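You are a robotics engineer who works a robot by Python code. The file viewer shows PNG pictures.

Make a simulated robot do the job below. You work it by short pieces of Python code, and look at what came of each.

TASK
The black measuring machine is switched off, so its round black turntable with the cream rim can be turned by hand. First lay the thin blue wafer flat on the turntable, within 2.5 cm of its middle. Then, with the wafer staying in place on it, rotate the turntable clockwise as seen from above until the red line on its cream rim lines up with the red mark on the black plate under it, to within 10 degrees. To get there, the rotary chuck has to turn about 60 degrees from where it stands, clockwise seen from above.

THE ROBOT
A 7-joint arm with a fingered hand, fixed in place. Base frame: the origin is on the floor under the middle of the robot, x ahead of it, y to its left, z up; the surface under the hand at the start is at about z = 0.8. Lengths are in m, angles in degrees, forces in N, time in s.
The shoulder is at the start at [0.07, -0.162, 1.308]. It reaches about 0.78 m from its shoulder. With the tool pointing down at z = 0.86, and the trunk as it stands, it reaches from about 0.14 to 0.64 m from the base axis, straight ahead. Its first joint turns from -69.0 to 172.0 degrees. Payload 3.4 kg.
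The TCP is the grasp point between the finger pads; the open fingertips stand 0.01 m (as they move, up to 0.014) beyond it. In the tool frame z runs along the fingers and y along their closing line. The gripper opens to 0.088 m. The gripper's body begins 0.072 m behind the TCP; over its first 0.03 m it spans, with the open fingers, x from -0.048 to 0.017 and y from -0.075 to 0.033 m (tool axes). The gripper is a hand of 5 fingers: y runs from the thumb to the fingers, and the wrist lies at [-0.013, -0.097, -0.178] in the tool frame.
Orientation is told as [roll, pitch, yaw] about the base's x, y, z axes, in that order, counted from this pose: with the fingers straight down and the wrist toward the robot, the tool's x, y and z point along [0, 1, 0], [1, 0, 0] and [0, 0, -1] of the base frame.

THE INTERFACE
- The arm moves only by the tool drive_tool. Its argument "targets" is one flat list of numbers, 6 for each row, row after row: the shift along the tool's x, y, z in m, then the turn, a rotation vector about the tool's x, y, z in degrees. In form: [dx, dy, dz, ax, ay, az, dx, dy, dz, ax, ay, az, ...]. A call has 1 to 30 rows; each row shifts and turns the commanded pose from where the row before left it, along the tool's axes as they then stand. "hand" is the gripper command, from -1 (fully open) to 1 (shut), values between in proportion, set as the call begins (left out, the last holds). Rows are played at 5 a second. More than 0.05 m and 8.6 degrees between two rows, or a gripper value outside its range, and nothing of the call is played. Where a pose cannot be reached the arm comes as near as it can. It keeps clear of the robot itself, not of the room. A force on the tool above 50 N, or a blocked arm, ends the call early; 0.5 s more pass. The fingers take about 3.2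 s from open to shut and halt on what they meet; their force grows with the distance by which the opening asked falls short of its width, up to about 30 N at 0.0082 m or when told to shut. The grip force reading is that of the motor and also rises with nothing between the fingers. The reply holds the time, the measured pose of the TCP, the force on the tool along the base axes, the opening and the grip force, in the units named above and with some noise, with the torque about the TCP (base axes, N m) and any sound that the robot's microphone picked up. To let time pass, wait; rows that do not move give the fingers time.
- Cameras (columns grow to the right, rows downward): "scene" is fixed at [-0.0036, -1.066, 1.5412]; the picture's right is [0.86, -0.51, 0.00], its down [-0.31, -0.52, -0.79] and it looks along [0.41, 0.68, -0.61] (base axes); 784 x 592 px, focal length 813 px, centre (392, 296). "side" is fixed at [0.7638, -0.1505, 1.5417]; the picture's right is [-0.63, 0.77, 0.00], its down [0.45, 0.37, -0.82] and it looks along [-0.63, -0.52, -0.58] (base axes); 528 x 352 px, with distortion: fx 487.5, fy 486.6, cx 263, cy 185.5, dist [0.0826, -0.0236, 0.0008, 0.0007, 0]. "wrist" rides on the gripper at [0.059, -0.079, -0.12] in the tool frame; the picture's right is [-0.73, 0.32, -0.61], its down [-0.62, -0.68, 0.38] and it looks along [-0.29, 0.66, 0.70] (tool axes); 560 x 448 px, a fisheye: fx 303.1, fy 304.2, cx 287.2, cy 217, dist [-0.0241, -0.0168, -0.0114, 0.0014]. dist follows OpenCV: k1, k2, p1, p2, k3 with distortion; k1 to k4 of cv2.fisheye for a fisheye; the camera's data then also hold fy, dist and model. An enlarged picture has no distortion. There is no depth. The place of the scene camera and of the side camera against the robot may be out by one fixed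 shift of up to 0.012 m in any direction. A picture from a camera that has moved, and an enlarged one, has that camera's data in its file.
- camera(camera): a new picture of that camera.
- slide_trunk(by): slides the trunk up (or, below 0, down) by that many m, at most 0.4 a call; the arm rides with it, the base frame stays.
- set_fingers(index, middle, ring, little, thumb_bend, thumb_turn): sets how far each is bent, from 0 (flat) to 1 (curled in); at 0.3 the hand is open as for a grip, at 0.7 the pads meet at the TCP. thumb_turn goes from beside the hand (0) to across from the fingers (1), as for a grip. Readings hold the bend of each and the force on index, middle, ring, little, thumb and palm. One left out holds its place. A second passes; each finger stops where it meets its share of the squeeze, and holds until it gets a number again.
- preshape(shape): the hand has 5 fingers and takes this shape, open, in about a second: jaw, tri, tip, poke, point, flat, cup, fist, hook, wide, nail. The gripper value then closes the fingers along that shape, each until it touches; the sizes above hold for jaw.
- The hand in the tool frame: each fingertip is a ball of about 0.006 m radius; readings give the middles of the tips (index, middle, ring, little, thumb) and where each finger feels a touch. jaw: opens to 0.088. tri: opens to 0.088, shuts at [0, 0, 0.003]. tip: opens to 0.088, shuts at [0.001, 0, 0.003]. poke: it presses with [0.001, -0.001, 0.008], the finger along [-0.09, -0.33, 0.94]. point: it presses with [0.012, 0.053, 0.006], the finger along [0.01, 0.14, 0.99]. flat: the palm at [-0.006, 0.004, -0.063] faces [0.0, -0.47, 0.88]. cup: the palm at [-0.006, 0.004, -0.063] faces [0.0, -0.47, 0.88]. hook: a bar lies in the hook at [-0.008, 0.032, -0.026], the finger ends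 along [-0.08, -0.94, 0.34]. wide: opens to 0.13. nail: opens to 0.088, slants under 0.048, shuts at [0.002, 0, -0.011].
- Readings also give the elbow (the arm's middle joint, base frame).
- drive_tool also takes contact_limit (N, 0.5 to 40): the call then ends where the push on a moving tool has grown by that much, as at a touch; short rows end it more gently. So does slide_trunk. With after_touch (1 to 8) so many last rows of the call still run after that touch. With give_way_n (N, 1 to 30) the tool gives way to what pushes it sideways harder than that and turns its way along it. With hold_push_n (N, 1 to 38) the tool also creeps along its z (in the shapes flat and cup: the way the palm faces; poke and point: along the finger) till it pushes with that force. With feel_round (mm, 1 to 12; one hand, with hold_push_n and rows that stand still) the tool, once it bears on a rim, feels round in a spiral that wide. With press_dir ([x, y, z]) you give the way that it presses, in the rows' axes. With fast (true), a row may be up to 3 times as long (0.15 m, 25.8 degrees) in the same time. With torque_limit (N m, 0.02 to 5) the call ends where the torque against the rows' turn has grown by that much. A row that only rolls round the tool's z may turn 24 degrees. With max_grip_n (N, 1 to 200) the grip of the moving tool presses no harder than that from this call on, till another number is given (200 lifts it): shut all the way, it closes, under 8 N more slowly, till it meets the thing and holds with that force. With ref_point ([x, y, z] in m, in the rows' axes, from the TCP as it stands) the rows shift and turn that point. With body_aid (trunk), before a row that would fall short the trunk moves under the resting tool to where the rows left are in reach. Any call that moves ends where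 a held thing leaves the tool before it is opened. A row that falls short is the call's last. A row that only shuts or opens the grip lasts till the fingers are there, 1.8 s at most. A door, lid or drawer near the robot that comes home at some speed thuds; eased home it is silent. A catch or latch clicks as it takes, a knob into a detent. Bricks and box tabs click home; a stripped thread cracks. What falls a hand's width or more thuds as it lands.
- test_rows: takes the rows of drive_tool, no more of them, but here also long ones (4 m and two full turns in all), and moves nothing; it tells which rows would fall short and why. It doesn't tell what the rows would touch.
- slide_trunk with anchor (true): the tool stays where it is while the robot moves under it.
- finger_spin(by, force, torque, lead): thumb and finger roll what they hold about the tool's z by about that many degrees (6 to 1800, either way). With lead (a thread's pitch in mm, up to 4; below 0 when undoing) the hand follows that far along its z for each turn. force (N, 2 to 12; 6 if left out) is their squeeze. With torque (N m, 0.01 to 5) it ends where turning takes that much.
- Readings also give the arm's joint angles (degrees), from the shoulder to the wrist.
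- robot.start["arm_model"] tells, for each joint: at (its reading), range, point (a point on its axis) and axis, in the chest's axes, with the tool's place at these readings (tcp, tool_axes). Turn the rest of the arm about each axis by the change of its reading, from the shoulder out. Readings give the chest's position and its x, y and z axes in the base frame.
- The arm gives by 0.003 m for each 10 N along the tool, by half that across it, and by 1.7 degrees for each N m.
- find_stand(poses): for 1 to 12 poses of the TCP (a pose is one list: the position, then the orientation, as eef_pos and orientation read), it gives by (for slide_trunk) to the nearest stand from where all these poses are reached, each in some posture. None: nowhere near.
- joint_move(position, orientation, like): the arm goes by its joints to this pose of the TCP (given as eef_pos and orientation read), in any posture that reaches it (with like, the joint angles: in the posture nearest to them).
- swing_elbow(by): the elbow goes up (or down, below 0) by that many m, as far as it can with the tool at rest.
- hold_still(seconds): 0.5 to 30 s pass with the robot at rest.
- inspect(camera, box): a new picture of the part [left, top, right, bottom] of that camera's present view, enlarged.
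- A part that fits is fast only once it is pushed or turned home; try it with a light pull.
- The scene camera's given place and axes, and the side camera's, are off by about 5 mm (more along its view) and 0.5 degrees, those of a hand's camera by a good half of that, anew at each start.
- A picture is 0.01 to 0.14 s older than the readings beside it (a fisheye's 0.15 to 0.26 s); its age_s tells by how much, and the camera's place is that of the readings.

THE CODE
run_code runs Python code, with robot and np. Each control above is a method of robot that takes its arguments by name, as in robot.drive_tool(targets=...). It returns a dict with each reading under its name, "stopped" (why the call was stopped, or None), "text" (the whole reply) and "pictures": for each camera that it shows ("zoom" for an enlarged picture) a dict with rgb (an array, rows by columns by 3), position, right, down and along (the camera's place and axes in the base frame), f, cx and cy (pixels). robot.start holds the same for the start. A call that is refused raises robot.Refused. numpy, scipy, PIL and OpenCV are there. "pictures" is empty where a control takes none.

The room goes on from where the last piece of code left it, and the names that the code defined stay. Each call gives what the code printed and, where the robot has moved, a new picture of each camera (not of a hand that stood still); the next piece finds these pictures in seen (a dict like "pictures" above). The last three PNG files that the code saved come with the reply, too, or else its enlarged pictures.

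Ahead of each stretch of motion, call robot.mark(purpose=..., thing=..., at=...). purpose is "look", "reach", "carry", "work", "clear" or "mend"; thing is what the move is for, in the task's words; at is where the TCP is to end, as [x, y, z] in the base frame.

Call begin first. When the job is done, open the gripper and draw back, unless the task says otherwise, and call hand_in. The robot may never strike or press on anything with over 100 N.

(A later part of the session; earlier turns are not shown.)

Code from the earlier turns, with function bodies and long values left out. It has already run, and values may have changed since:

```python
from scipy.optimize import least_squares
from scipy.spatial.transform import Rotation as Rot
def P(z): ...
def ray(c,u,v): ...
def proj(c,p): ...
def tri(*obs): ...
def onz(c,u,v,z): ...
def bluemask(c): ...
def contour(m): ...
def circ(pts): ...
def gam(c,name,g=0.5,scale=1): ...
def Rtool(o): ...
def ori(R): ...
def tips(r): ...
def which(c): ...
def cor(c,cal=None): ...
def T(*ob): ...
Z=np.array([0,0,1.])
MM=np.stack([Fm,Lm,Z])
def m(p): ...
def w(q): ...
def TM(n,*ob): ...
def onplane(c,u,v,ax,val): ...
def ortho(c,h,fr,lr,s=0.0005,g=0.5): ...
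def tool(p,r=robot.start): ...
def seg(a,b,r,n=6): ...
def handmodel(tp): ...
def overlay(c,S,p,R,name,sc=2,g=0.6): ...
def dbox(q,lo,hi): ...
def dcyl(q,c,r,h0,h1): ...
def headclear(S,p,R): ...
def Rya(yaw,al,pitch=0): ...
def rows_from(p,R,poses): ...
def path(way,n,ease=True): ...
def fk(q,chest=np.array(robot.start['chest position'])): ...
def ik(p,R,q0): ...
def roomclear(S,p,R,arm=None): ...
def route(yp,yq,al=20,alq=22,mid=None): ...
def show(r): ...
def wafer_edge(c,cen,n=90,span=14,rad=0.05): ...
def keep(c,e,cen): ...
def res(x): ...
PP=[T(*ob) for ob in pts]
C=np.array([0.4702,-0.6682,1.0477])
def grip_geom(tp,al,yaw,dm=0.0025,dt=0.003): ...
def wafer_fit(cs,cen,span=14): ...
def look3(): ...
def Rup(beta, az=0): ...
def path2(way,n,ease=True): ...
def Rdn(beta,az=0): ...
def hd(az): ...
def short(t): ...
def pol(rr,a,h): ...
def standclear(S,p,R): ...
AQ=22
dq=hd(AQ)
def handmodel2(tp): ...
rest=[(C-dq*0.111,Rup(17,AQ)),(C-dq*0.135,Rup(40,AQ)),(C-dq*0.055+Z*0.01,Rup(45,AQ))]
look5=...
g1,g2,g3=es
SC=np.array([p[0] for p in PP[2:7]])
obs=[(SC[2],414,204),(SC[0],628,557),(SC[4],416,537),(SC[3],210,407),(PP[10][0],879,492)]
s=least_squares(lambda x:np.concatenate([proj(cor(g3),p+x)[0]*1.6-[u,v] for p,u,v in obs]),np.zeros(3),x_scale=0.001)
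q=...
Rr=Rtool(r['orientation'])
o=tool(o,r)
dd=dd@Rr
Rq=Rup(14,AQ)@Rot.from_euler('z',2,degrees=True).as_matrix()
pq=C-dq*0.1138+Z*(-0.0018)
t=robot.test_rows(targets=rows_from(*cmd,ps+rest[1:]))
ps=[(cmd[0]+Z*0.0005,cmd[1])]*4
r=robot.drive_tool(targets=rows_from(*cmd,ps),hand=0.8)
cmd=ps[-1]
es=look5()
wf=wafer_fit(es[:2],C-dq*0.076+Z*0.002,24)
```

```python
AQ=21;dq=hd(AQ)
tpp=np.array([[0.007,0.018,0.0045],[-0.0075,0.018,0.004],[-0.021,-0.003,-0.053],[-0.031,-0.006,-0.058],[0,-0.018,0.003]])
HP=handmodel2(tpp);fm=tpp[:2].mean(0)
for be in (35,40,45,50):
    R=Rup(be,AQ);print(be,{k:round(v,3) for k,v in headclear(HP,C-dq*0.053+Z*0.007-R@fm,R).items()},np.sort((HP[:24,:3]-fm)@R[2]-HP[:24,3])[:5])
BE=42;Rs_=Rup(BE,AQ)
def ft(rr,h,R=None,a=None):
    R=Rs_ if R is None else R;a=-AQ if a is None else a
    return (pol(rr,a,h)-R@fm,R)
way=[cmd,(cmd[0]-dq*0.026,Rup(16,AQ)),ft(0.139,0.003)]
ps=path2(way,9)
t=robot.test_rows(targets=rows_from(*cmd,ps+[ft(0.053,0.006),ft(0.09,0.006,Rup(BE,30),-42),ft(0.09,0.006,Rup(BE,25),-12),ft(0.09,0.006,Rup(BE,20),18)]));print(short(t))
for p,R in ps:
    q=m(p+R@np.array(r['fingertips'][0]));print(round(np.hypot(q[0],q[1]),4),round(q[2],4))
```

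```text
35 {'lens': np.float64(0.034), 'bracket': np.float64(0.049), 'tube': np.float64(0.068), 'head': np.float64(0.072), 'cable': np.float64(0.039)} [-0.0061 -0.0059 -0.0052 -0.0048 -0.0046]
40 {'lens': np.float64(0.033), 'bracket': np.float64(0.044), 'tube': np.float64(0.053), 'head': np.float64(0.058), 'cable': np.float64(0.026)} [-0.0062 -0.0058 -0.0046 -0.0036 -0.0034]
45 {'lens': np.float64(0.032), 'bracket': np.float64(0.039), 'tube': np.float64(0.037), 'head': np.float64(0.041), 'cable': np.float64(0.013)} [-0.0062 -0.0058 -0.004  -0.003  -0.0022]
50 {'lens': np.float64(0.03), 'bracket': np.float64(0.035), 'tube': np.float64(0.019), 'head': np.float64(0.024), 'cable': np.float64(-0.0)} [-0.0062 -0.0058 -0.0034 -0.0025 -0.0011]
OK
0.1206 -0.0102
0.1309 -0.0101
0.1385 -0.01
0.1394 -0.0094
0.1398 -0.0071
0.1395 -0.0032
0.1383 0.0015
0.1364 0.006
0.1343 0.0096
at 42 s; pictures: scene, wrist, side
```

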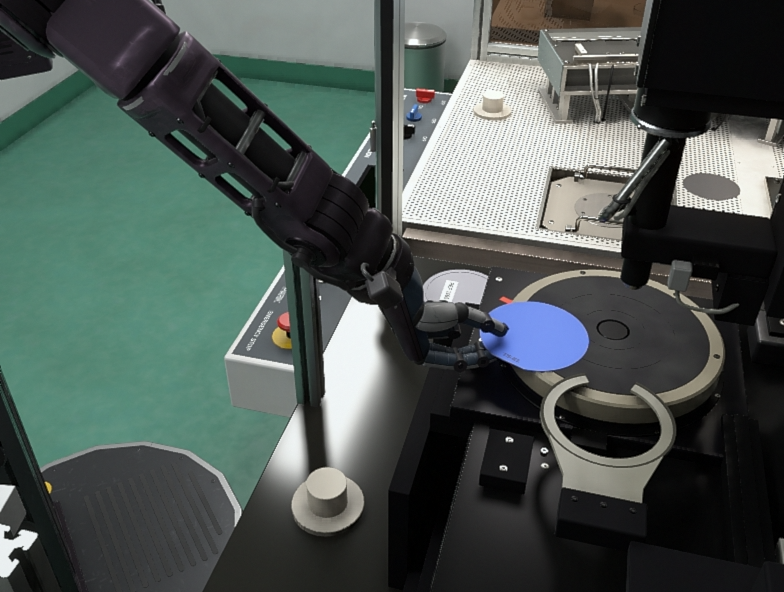

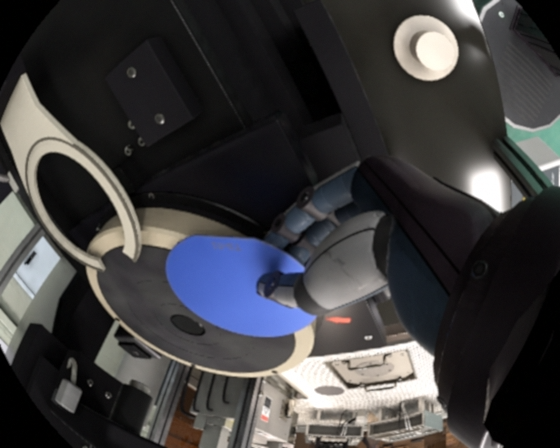

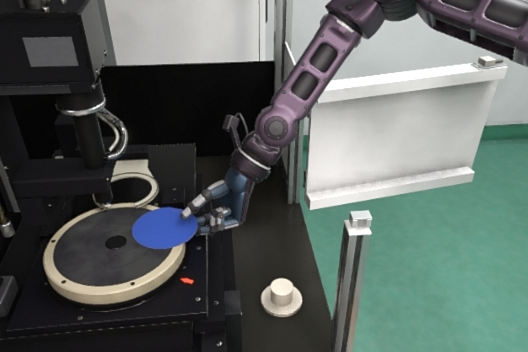

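```python
robot.mark(purpose='reach',thing='thin blue wafer',at=[float(a) for a in ps[-1][0]])
r=robot.drive_tool(targets=rows_from(*cmd,ps),hand=0.44);cmd=ps[-1];show(r)
if r['stopped']: cmd=(np.array(r['eef_pos']),Rtool(r['orientation']))
def tipinfo(r):
    q=m(tips(r));print('tips r',np.hypot(q[:,0],q[:,1]),'ang',np.degrees(np.arctan2(q[:,1],q[:,0])),'h',q[:,2])
es=look5();wf=wafer_fit(es[:2],C-dq*0.076+Z*0.002,24);print(wf,m(wf[0]));tipinfo(r);print(np.array(r['eef_pos'])-cmd[0])
```

```text
t: 44.9
eef_pos: [0.3489, -0.6164, 1.0665]
orientation: [0.2, 48.3, 156.3]
ft_force: [0.5, -0.3, 0.7]
wrist_torque: [-0.05, 0.0, 0.02]
opening: 0.023
grasp_force: 0.0
shape: tri
bend: [0.58, 0.58, 0.95, 0.97, 0.6, 1.0]
finger forces: [0.1, 0.1, 0.0, 0.0, 0.1, 0.1]
fingertips: [[0.0078, 0.0177, 0.005], [-0.0073, 0.0197, 0.003], [-0.0216, -0.0063, -0.0478], [-0.0298, -0.0059, -0.0534], [-0.0002, -0.0195, 0.003]]
joint angles: [-24.8, 121.3, -37.8, 81.2, 154.4, -32.7, 159.2]
elbow: [0.1526, -0.4346, 1.434]
joints allow a turn about the tool's z of: [40.0, -50.0]
trunk travel left (down, up): [-0.795, 0.145]
chest position: [-0.0004, -0.0044, 1.3086]
chest axes: [[1.0, 0.0, -0.0001], [0.0, 1.0, 0.0028], [0.0001, -0.0028, 1.0]]
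m tcp [ 0.1224 -0.0491  0.0188] m elbow [ 0.3898 -0.0594  0.3863]
(array([ 0.4012, -0.6374,  1.0499]), array([-0.1591, -0.1967]), [83, 82], np.float64(0.00016421190576686173)) [ 0.0706 -0.027   0.0022]
tips r [0.1403 0.1429 0.1646 0.1702 0.1167] ang [-25.0375 -18.9072 -14.1663 -11.6047 -21.8575] h [0.0023 0.0021 0.0553 0.0587 0.0314]
[-0.0023 -0.0009 -0.0004]
at 45 s; pictures: scene, wrist, side, a.png, b.png, c.png
```

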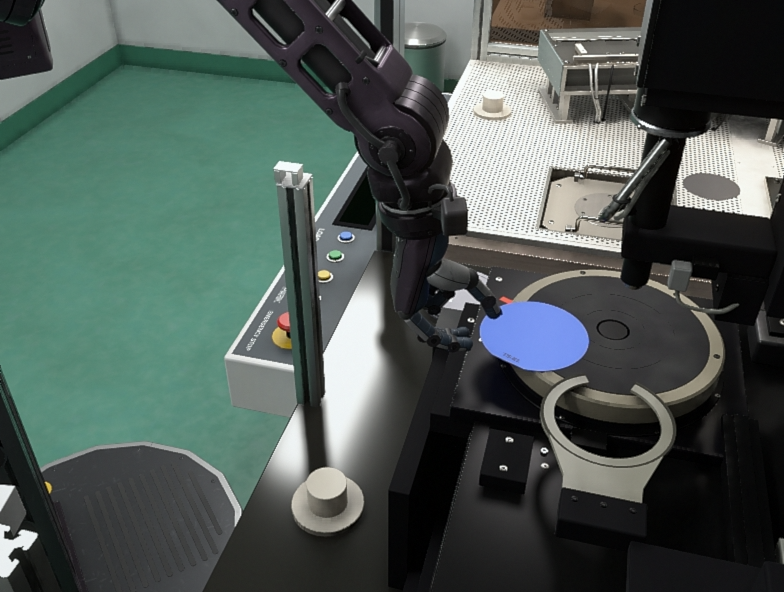

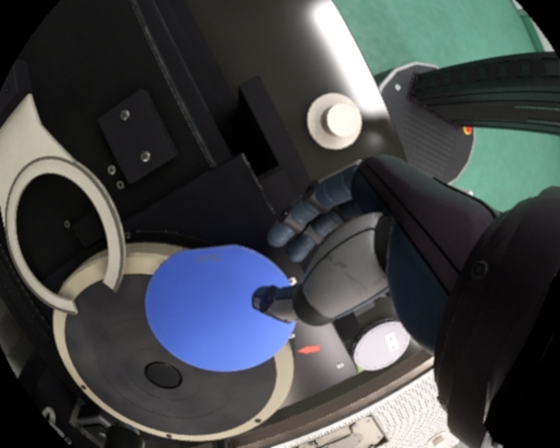

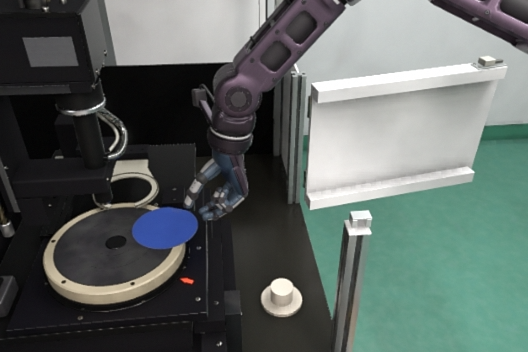

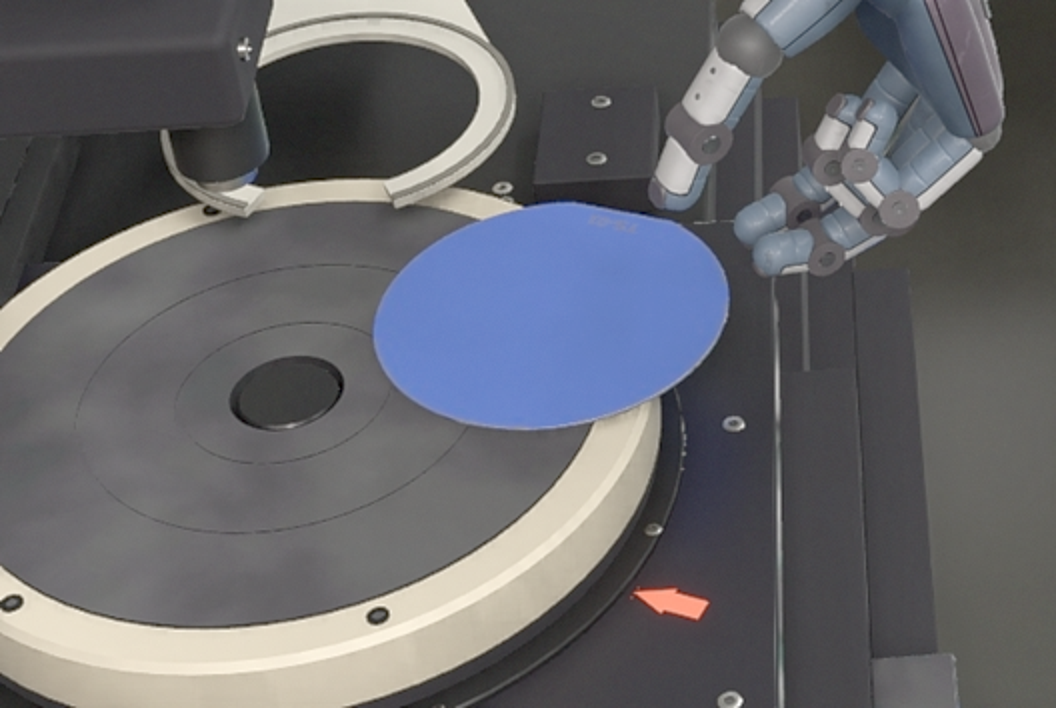

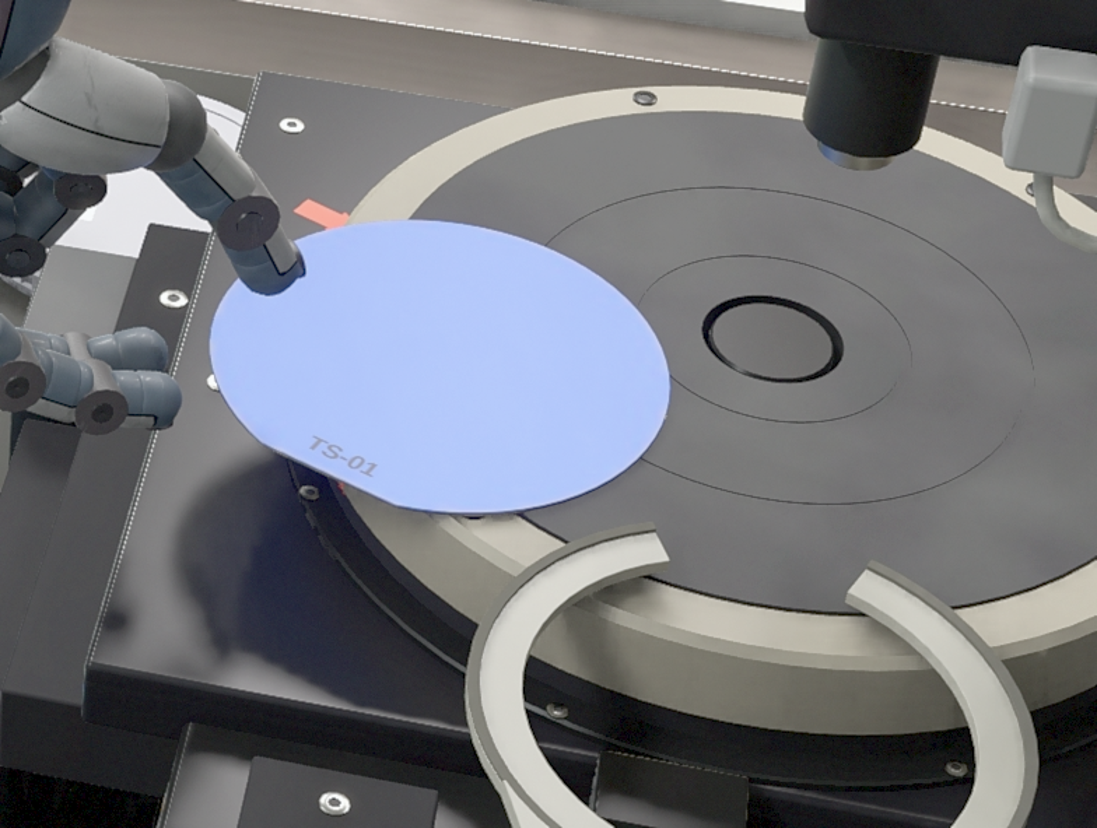

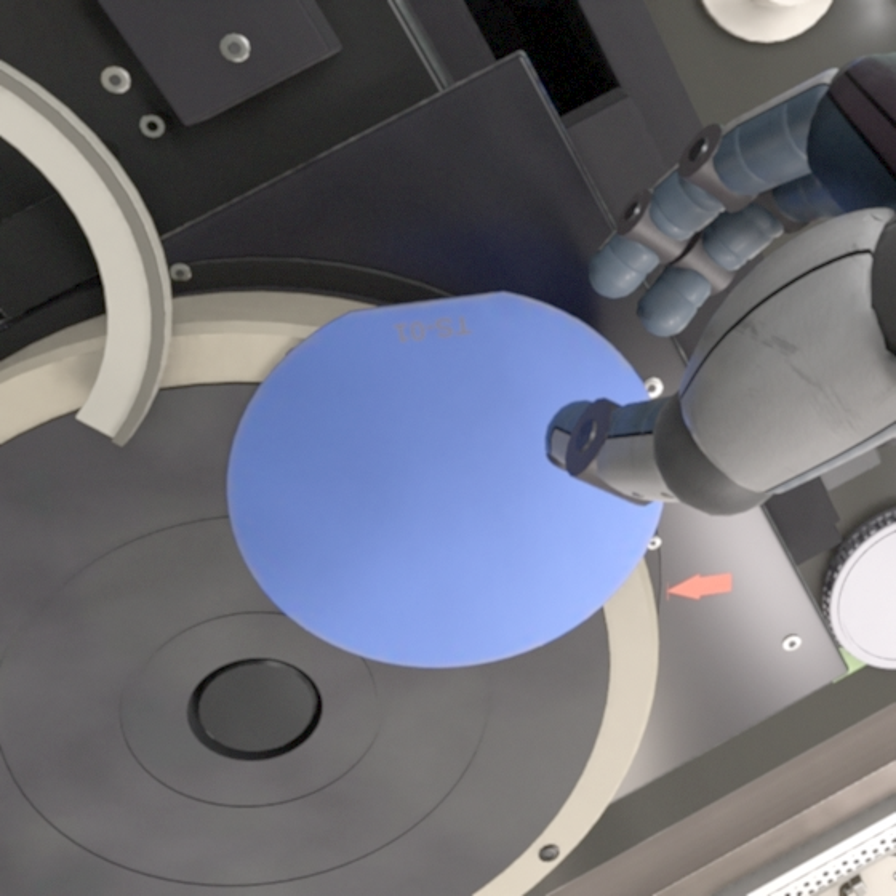

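```python
g1,g2,g3=es;tt=tips(r)
for i,ob in [(0,[(g2,157/1.4,400/1.4),(g1,753/2,226/2)]),(1,[(g2,145/1.4,351/1.4),(g1,772/2,256/2)]),(4,[(g2,270/1.4,268/1.4),(g1,676/2,187/2)])]:
    p,e=T(*ob);q=m(p);print(i,q,np.hypot(q[0],q[1]),np.degrees(np.arctan2(q[1],q[0])),MM@(p-tt[i]),e)
e=wafer_edge(g3,wf[0],90,24)
for zz in (1.0499,1.048,1.046): 
    x=keep(g3,e,np.r_[wf[0][:2],zz])[1];print(zz,x,m([x[0],x[1],zz]))
```

```text
0 [ 0.1276 -0.0581  0.0031] 0.1401595454062634 -24.47357904435589 [0.0005 0.0013 0.0009] [0.0, 0.0]
1 [ 0.1331 -0.0429  0.0035] 0.1398389766250807 -17.87987193536629 [-0.0021  0.0034  0.0014] [0.0, 0.0]
4 [ 0.1078 -0.0423  0.0313] 0.11581624089958008 -21.396890746610215 [-0.0005  0.0012 -0.0001] [0.0001, 0.0001]
1.0499 [ 0.396  -0.6374  0.0486] [ 0.0742 -0.0307  0.0022]
1.048 [ 0.3973 -0.6372  0.0492] [ 0.0735 -0.0297  0.0003]
1.046 [ 0.3986 -0.637   0.0498] [ 0.0727 -0.0286 -0.0017]
at 45 s; pictures: none, as the robot has not moved
```

```python
base=cmd[0].copy()
def at(rr,dh): return (base+dq*(0.140-rr)+Z*dh,Rs_)
robot.mark(purpose='carry',thing='thin blue wafer',at=[float(a) for a in at(0.055,0.003)[0]])
ps=[at(a,b) for a,b in ((0.135,0.0),(0.130,0.0),(0.125,0.0),(0.12,0.0),(0.115,0.0003),(0.110,0.001),(0.105,0.002),(0.10,0.0029),(0.096,0.003),(0.092,0.003))]
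r=robot.drive_tool(targets=rows_from(*cmd,ps),contact_limit=5);cmd=ps[-1];show(r)
if r['stopped']: cmd=(np.array(r['eef_pos']),Rtool(r['orientation']))
es=look5();wf=wafer_fit(es[:2],C-dq*0.04+Z*0.002,30);print(wf,m(wf[0]));tipinfo(r)
```

```text
t: 47.5
eef_pos: [0.3846, -0.6322, 1.0699]
orientation: [0.1, 47.7, 155.9]
ft_force: [-2.9, 0.8, 0.7]
wrist_torque: [-0.01, 0.06, -0.03]
opening: 0.0241
grasp_force: 0.2
shape: tri
bend: [0.57, 0.58, 0.95, 0.97, 0.6, 1.0]
finger forces: [3.3, 0.1, 0.0, 0.0, 0.0, 0.0]
fingertips: [[0.0067, 0.0204, 0.004], [-0.0073, 0.0197, 0.003], [-0.0216, -0.0063, -0.0478], [-0.0298, -0.0059, -0.0534], [-0.0002, -0.0195, 0.003]]
touch: [[0.0112, 0.0208, 0.01], -, -, -, -]
joint angles: [-34.9, 118.1, -23.5, 68.6, 150.2, -41.6, 162.4]
elbow: [0.1696, -0.4403, 1.4021]
joints allow a turn about the tool's z of: [30.0, -50.0]
trunk travel left (down, up): [-0.795, 0.145]
chest position: [-0.0014, -0.0047, 1.3077]
chest axes: [[1.0, 0.0, 0.0007], [0.0, 1.0, 0.0026], [-0.0007, -0.0026, 1.0]]
stopped in row 10: the force on the tool changed by as much as was asked; the commanded pose now lies on the row's line, as far along as the tool got
m tcp [ 0.086  -0.0351  0.0222] m elbow [ 0.3737 -0.0514  0.3544]
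(array([ 0.4284, -0.6501,  1.0498]), array([-0.2652, -0.0779]), [84, 84], np.float64(0.0001645153392265293)) [ 0.0424 -0.0168  0.0021]
tips r [0.104  0.104  0.1255 0.1313 0.0775] ang [-25.7532 -18.0319 -11.916   -8.6756 -22.3017] h [0.0044 0.0056 0.059  0.0625 0.0346]
at 47 s; pictures: scene, wrist, side, a.png, b.png, c.png
```

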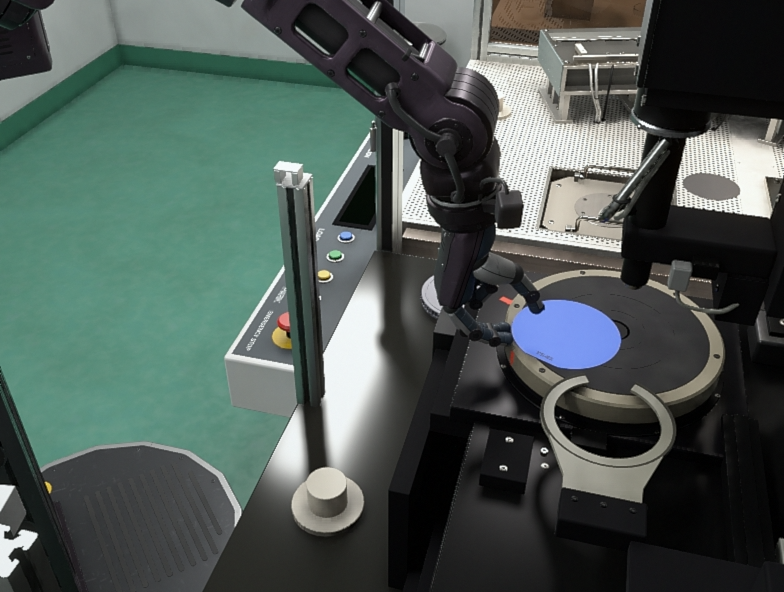

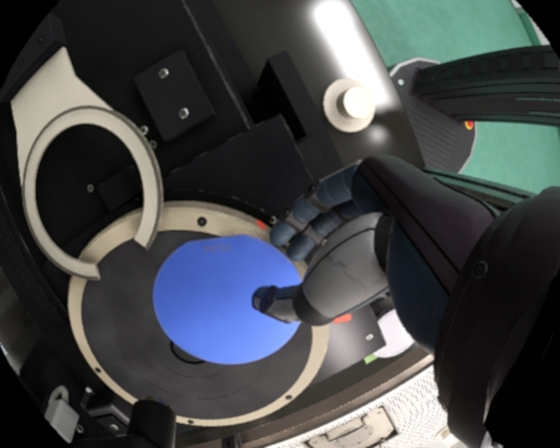

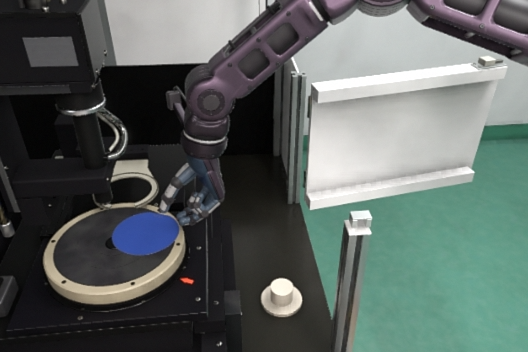

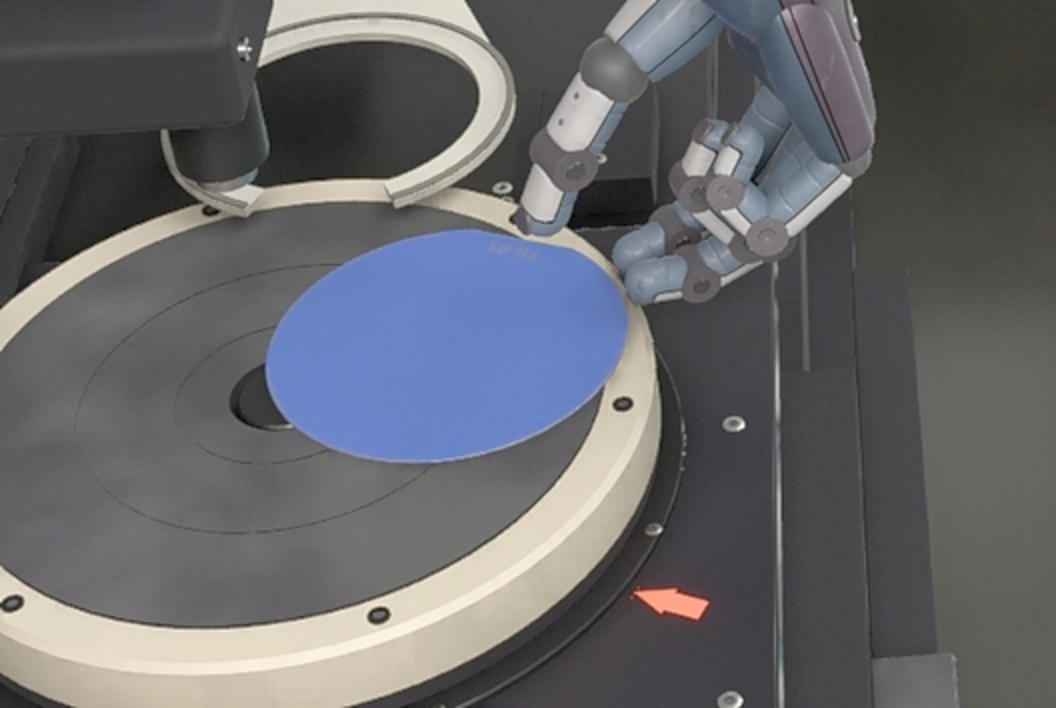

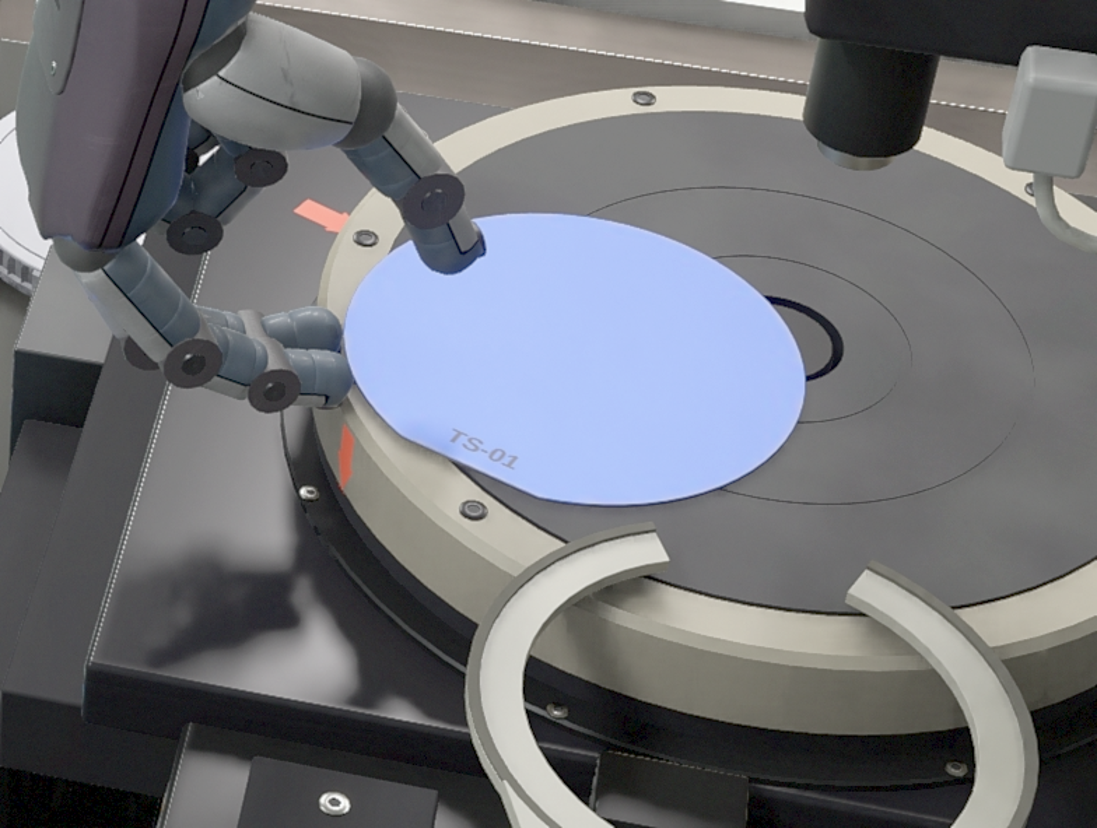

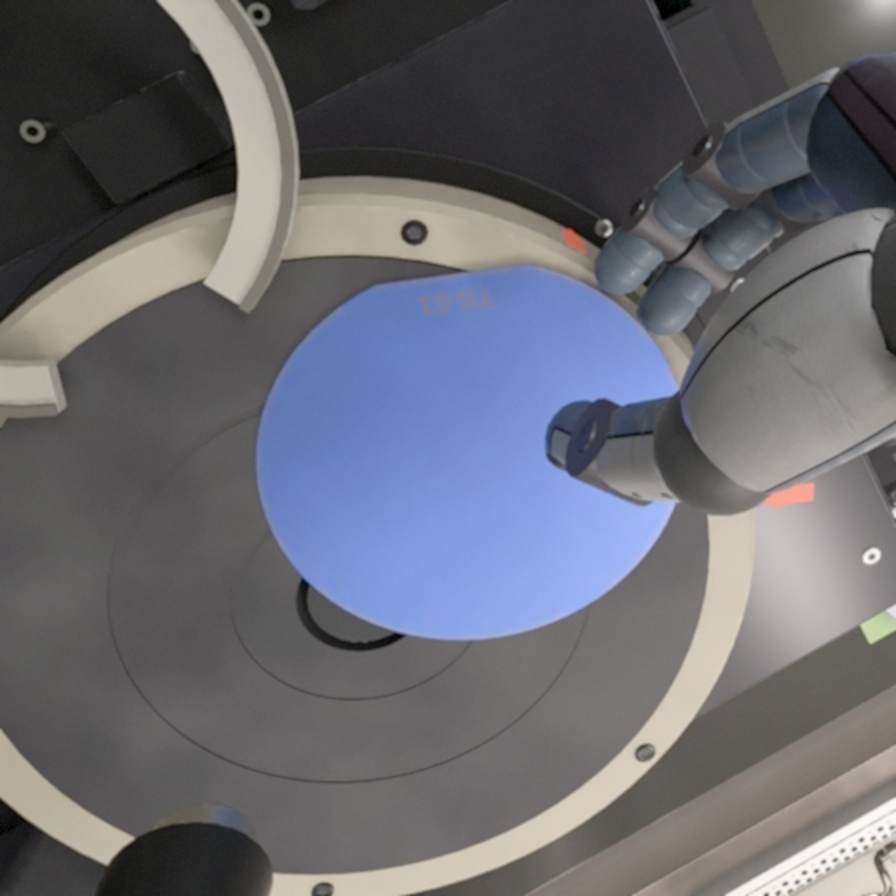

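```python
base=cmd[0].copy()
ps=[(base+dq*a+Z*b,Rs_) for a,b in ((-0.0012,0.0012),(-0.0005,0.002),(0.003,0.002),(0.006,0.0018))]
r=robot.drive_tool(targets=rows_from(*cmd,ps),contact_limit=5);cmd=ps[-1];show(r)
if r['stopped']: cmd=(np.array(r['eef_pos']),Rtool(r['orientation']))
es=look5();wf=wafer_fit(es[:2],wf[0],30);print(wf,m(wf[0]));tipinfo(r)
```

```text
t: 48.6
eef_pos: [0.3922, -0.6343, 1.0716]
orientation: [0.1, 48.5, 156.5]
ft_force: [-0.2, -0.2, 0.0]
wrist_torque: [-0.02, 0.03, 0.0]
opening: 0.0224
grasp_force: 0.2
shape: tri
bend: [0.59, 0.59, 0.95, 0.97, 0.6, 1.0]
finger forces: [0.1, 0.2, 0.0, 0.1, 0.1, 0.0]
fingertips: [[0.0067, 0.0177, 0.0036], [-0.0073, 0.0197, 0.003], [-0.0216, -0.0063, -0.0478], [-0.0298, -0.0059, -0.0534], [-0.0002, -0.0195, 0.003]]
joint angles: [-35.8, 117.8, -21.9, 67.6, 150.1, -41.5, 162.0]
elbow: [0.1716, -0.4397, 1.4034]
joints allow a turn about the tool's z of: [30.0, -50.0]
trunk travel left (down, up): [-0.795, 0.145]
chest position: [0.0001, -0.0042, 1.3085]
chest axes: [[1.0, 0.0001, -0.0004], [-0.0001, 1.0, 0.0029], [0.0004, -0.0029, 1.0]]
m tcp [ 0.0791 -0.0312  0.0239] m elbow [ 0.3727 -0.0496  0.3557]
(array([ 0.4284, -0.6502,  1.0499]), array([ 0.0302, -0.2732]), [90, 83], np.float64(0.00020665317543745038)) [ 0.0423 -0.0169  0.0022]
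tips r [0.0943 0.0961 0.1186 0.1247 0.0699] ang [-25.5854 -17.156  -10.9761  -7.6395 -21.3519] h [0.0083 0.0071 0.0603 0.0637 0.0365]
at 49 s; pictures: scene, wrist, side, a.png, b.png, c.png
```

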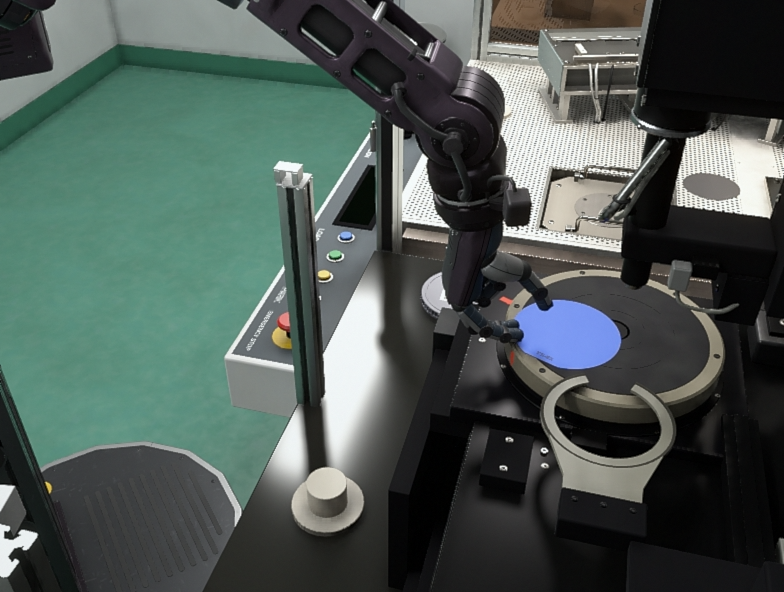

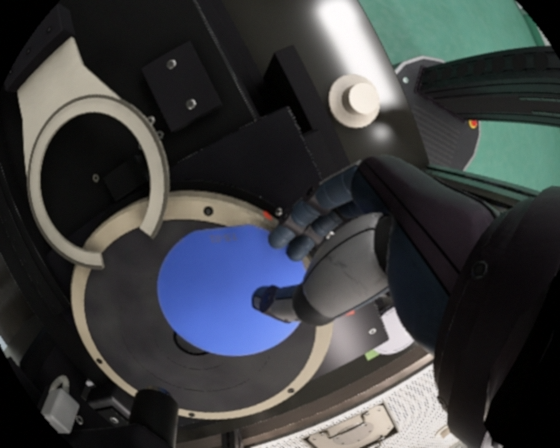

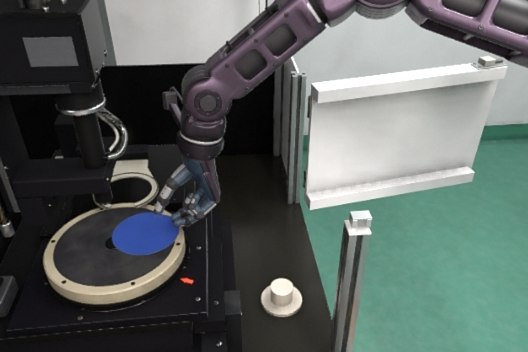

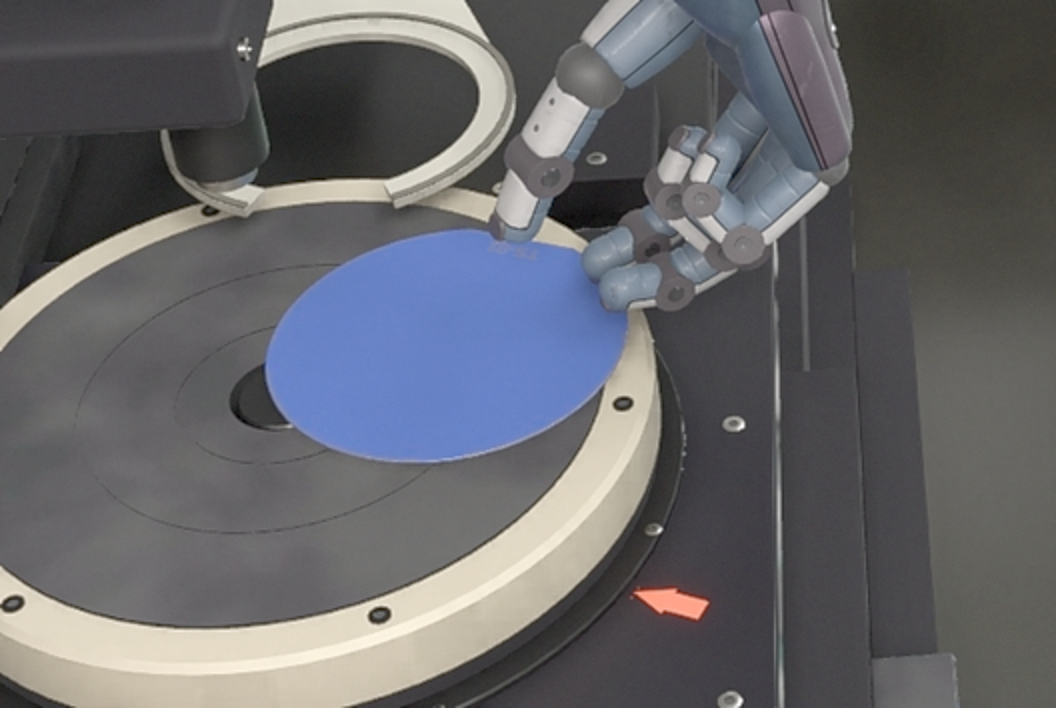

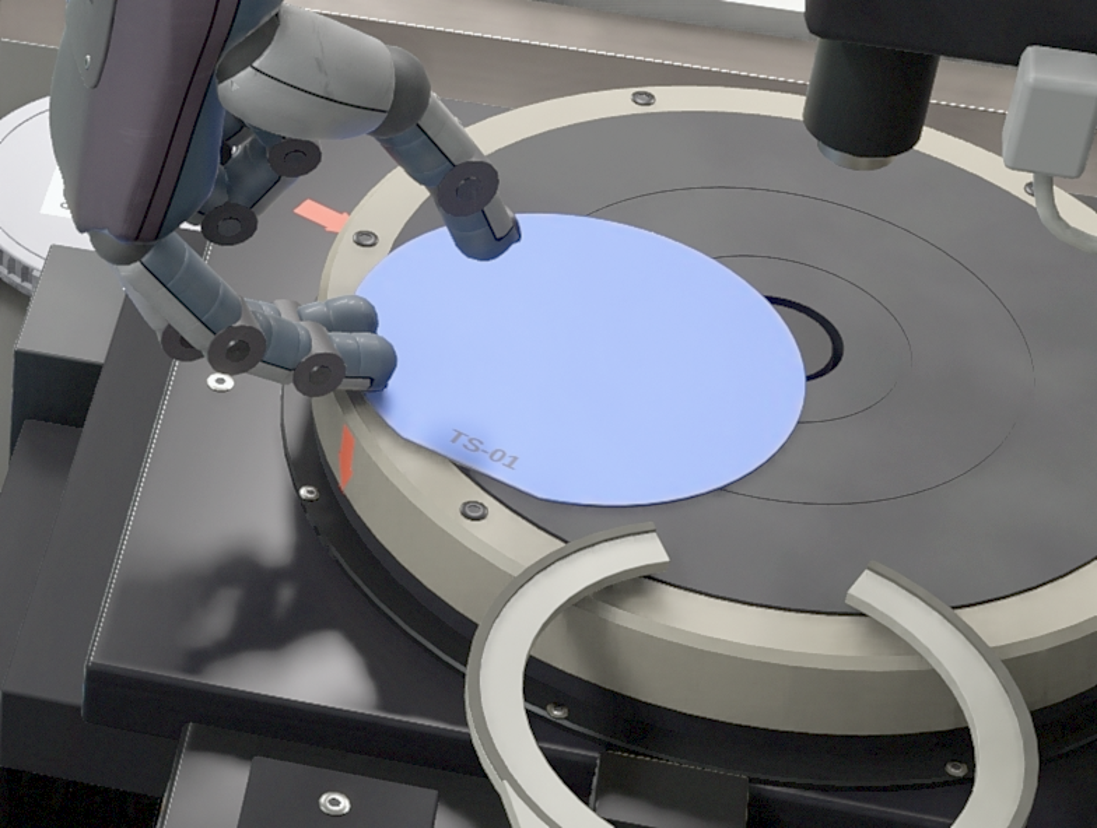

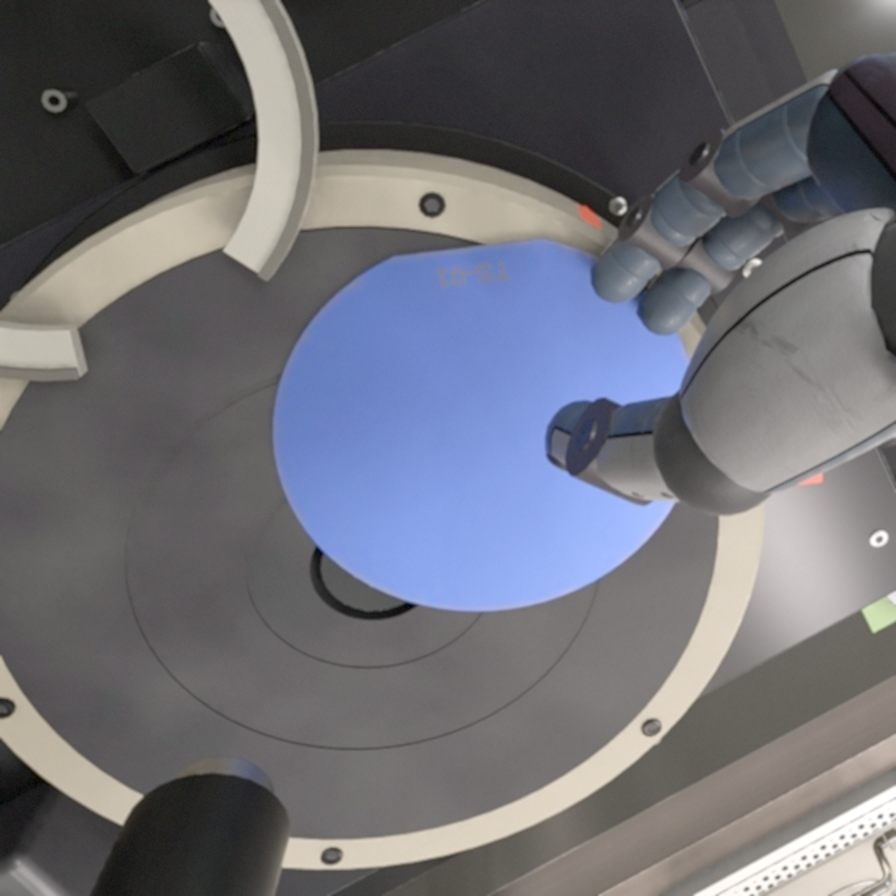

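```python
g1,g2,g3=es;tt=tips(r)
for i,ob in [(0,[(g2,372/1.4,360/1.4),(g1,602/2,262/2)]),(1,[(g2,355/1.4,319/1.4),(g1,619/2,291/2)]),(4,[(g2,487/1.4,235/1.4),(g1,517/2,221/2)])]:
    p,e=T(*ob);q=m(p);print(i,q,np.hypot(q[0],q[1]),np.degrees(np.arctan2(q[1],q[0])),MM@(p-tt[i]),e)
h1=P(robot.inspect(camera='scene',box=[455,290,585,388]));h2=P(robot.inspect(camera='side',box=[140,195,228,254]))
gam(h1,'a.png',0.5,1.5);gam(h2,'b.png',0.6,2)
```

```text
0 [ 0.0845 -0.039   0.0083] 0.09307297110066275 -24.7498723835629 [-0.0006  0.0018  0.    ] [0.0002, 0.0002]
1 [ 0.09   -0.0257  0.0081] 0.09354817650697973 -15.913971081748985 [-0.0019  0.0027  0.0009] [0.0001, 0.0001]
4 [ 0.0647 -0.0249  0.0359] 0.0692889666507597 -21.05938615038802 [-0.0004  0.0005 -0.0006] [0.0002, 0.0002]
at 49 s; pictures: a.png, b.png
```

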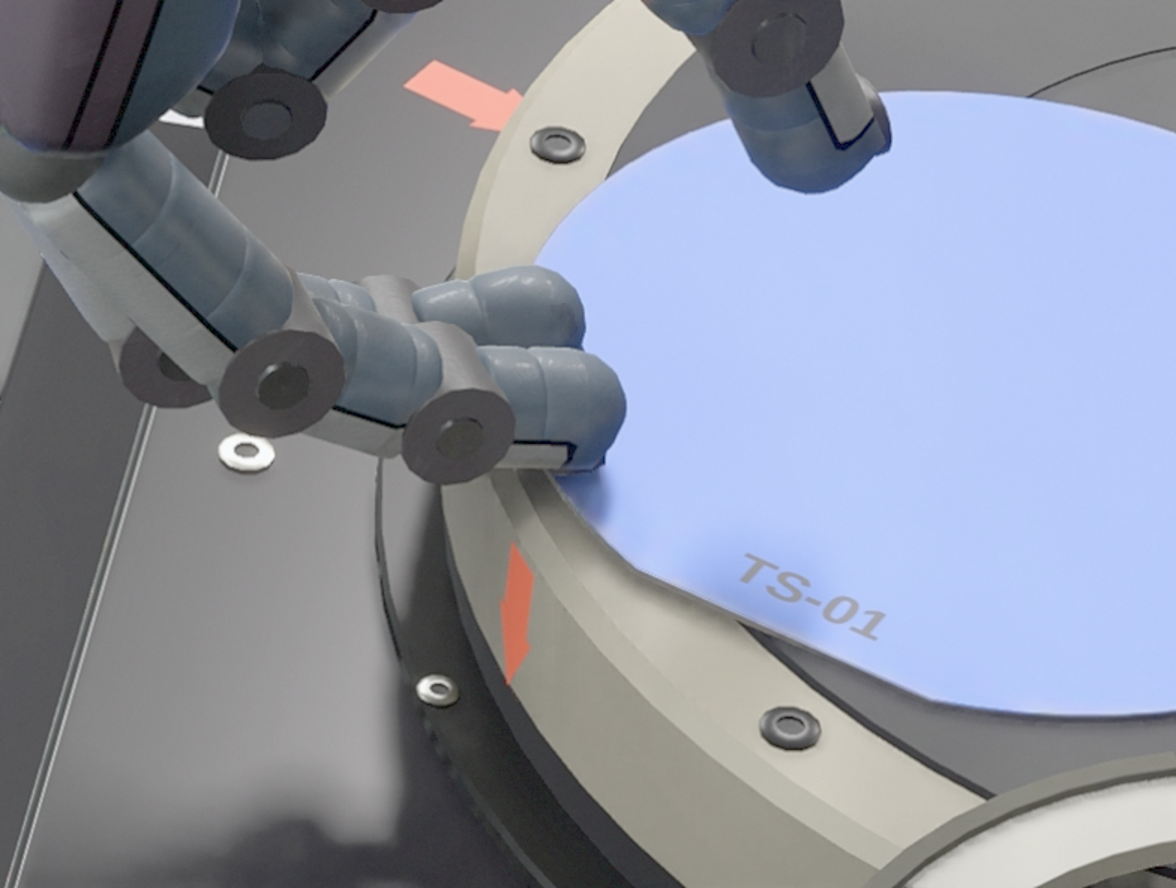

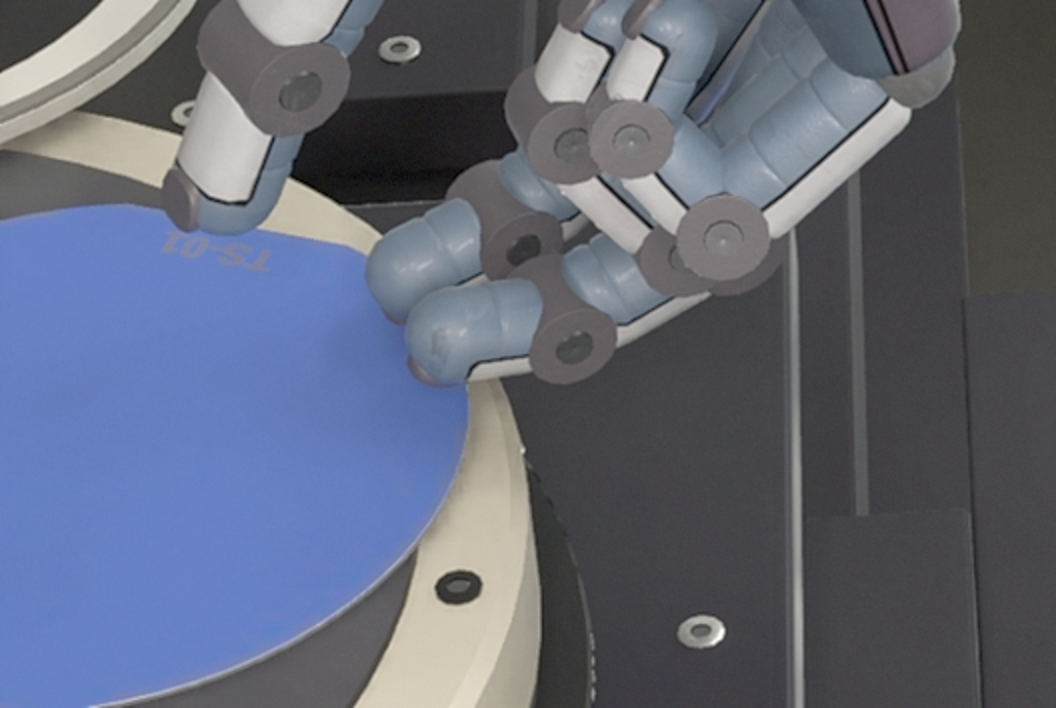

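```python
base=cmd[0].copy()
ps=[(base+dq*a+Z*b,Rs_) for a,b in ((-0.004,0.0),(-0.0057,-0.0004),(-0.0055,-0.002))]
robot.mark(purpose='mend',thing='thin blue wafer',at=[float(a) for a in ps[-1][0]])
r=robot.drive_tool(targets=rows_from(*cmd,ps),contact_limit=4);cmd=ps[-1];show(r)
if r['stopped']: cmd=(np.array(r['eef_pos']),Rtool(r['orientation']))
es=look5();wf=wafer_fit(es[:2],wf[0],30);print(wf,m(wf[0]));tipinfo(r)
```

```text
t: 49.5
eef_pos: [0.3861, -0.6335, 1.0708]
orientation: [0.2, 48.7, 156.6]
ft_force: [0.4, 1.0, 0.3]
wrist_torque: [-0.01, -0.01, -0.03]
opening: 0.0231
grasp_force: 0.1
shape: tri
bend: [0.58, 0.59, 0.95, 0.97, 0.6, 1.0]
finger forces: [0.1, 0.5, 0.0, 0.0, 0.0, 0.1]
fingertips: [[0.0067, 0.0177, 0.0036], [-0.0074, 0.0176, 0.003], [-0.0216, -0.0063, -0.0478], [-0.0298, -0.0059, -0.0534], [-0.0002, -0.0195, 0.003]]
touch: [-, [-0.0104, 0.0229, 0.0084], -, -, -]
joint angles: [-33.9, 117.8, -23.9, 69.4, 149.6, -40.4, 162.2]
elbow: [0.1664, -0.4412, 1.4053]
joints allow a turn about the tool's z of: [30.0, -50.0]
trunk travel left (down, up): [-0.795, 0.145]
chest position: [-0.0001, -0.0041, 1.3085]
chest axes: [[1.0, 0.0, -0.0003], [0.0, 1.0, 0.0028], [0.0003, -0.0028, 1.0]]
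m tcp [ 0.084  -0.0349  0.0231] m elbow [ 0.3753 -0.0543  0.3576]
(array([ 0.4284, -0.6502,  1.0498]), array([-0.1233, -0.1583]), [86, 86], np.float64(0.00018131750990188142)) [ 0.0423 -0.0169  0.0021]
tips r [0.1003 0.1005 0.1243 0.1303 0.0759] ang [-26.3276 -18.2705 -12.2425  -8.9915 -22.6308] h [0.0074 0.0079 0.0593 0.0627 0.0358]
at 50 s; pictures: scene, wrist, side, a.png, b.png, c.png
```

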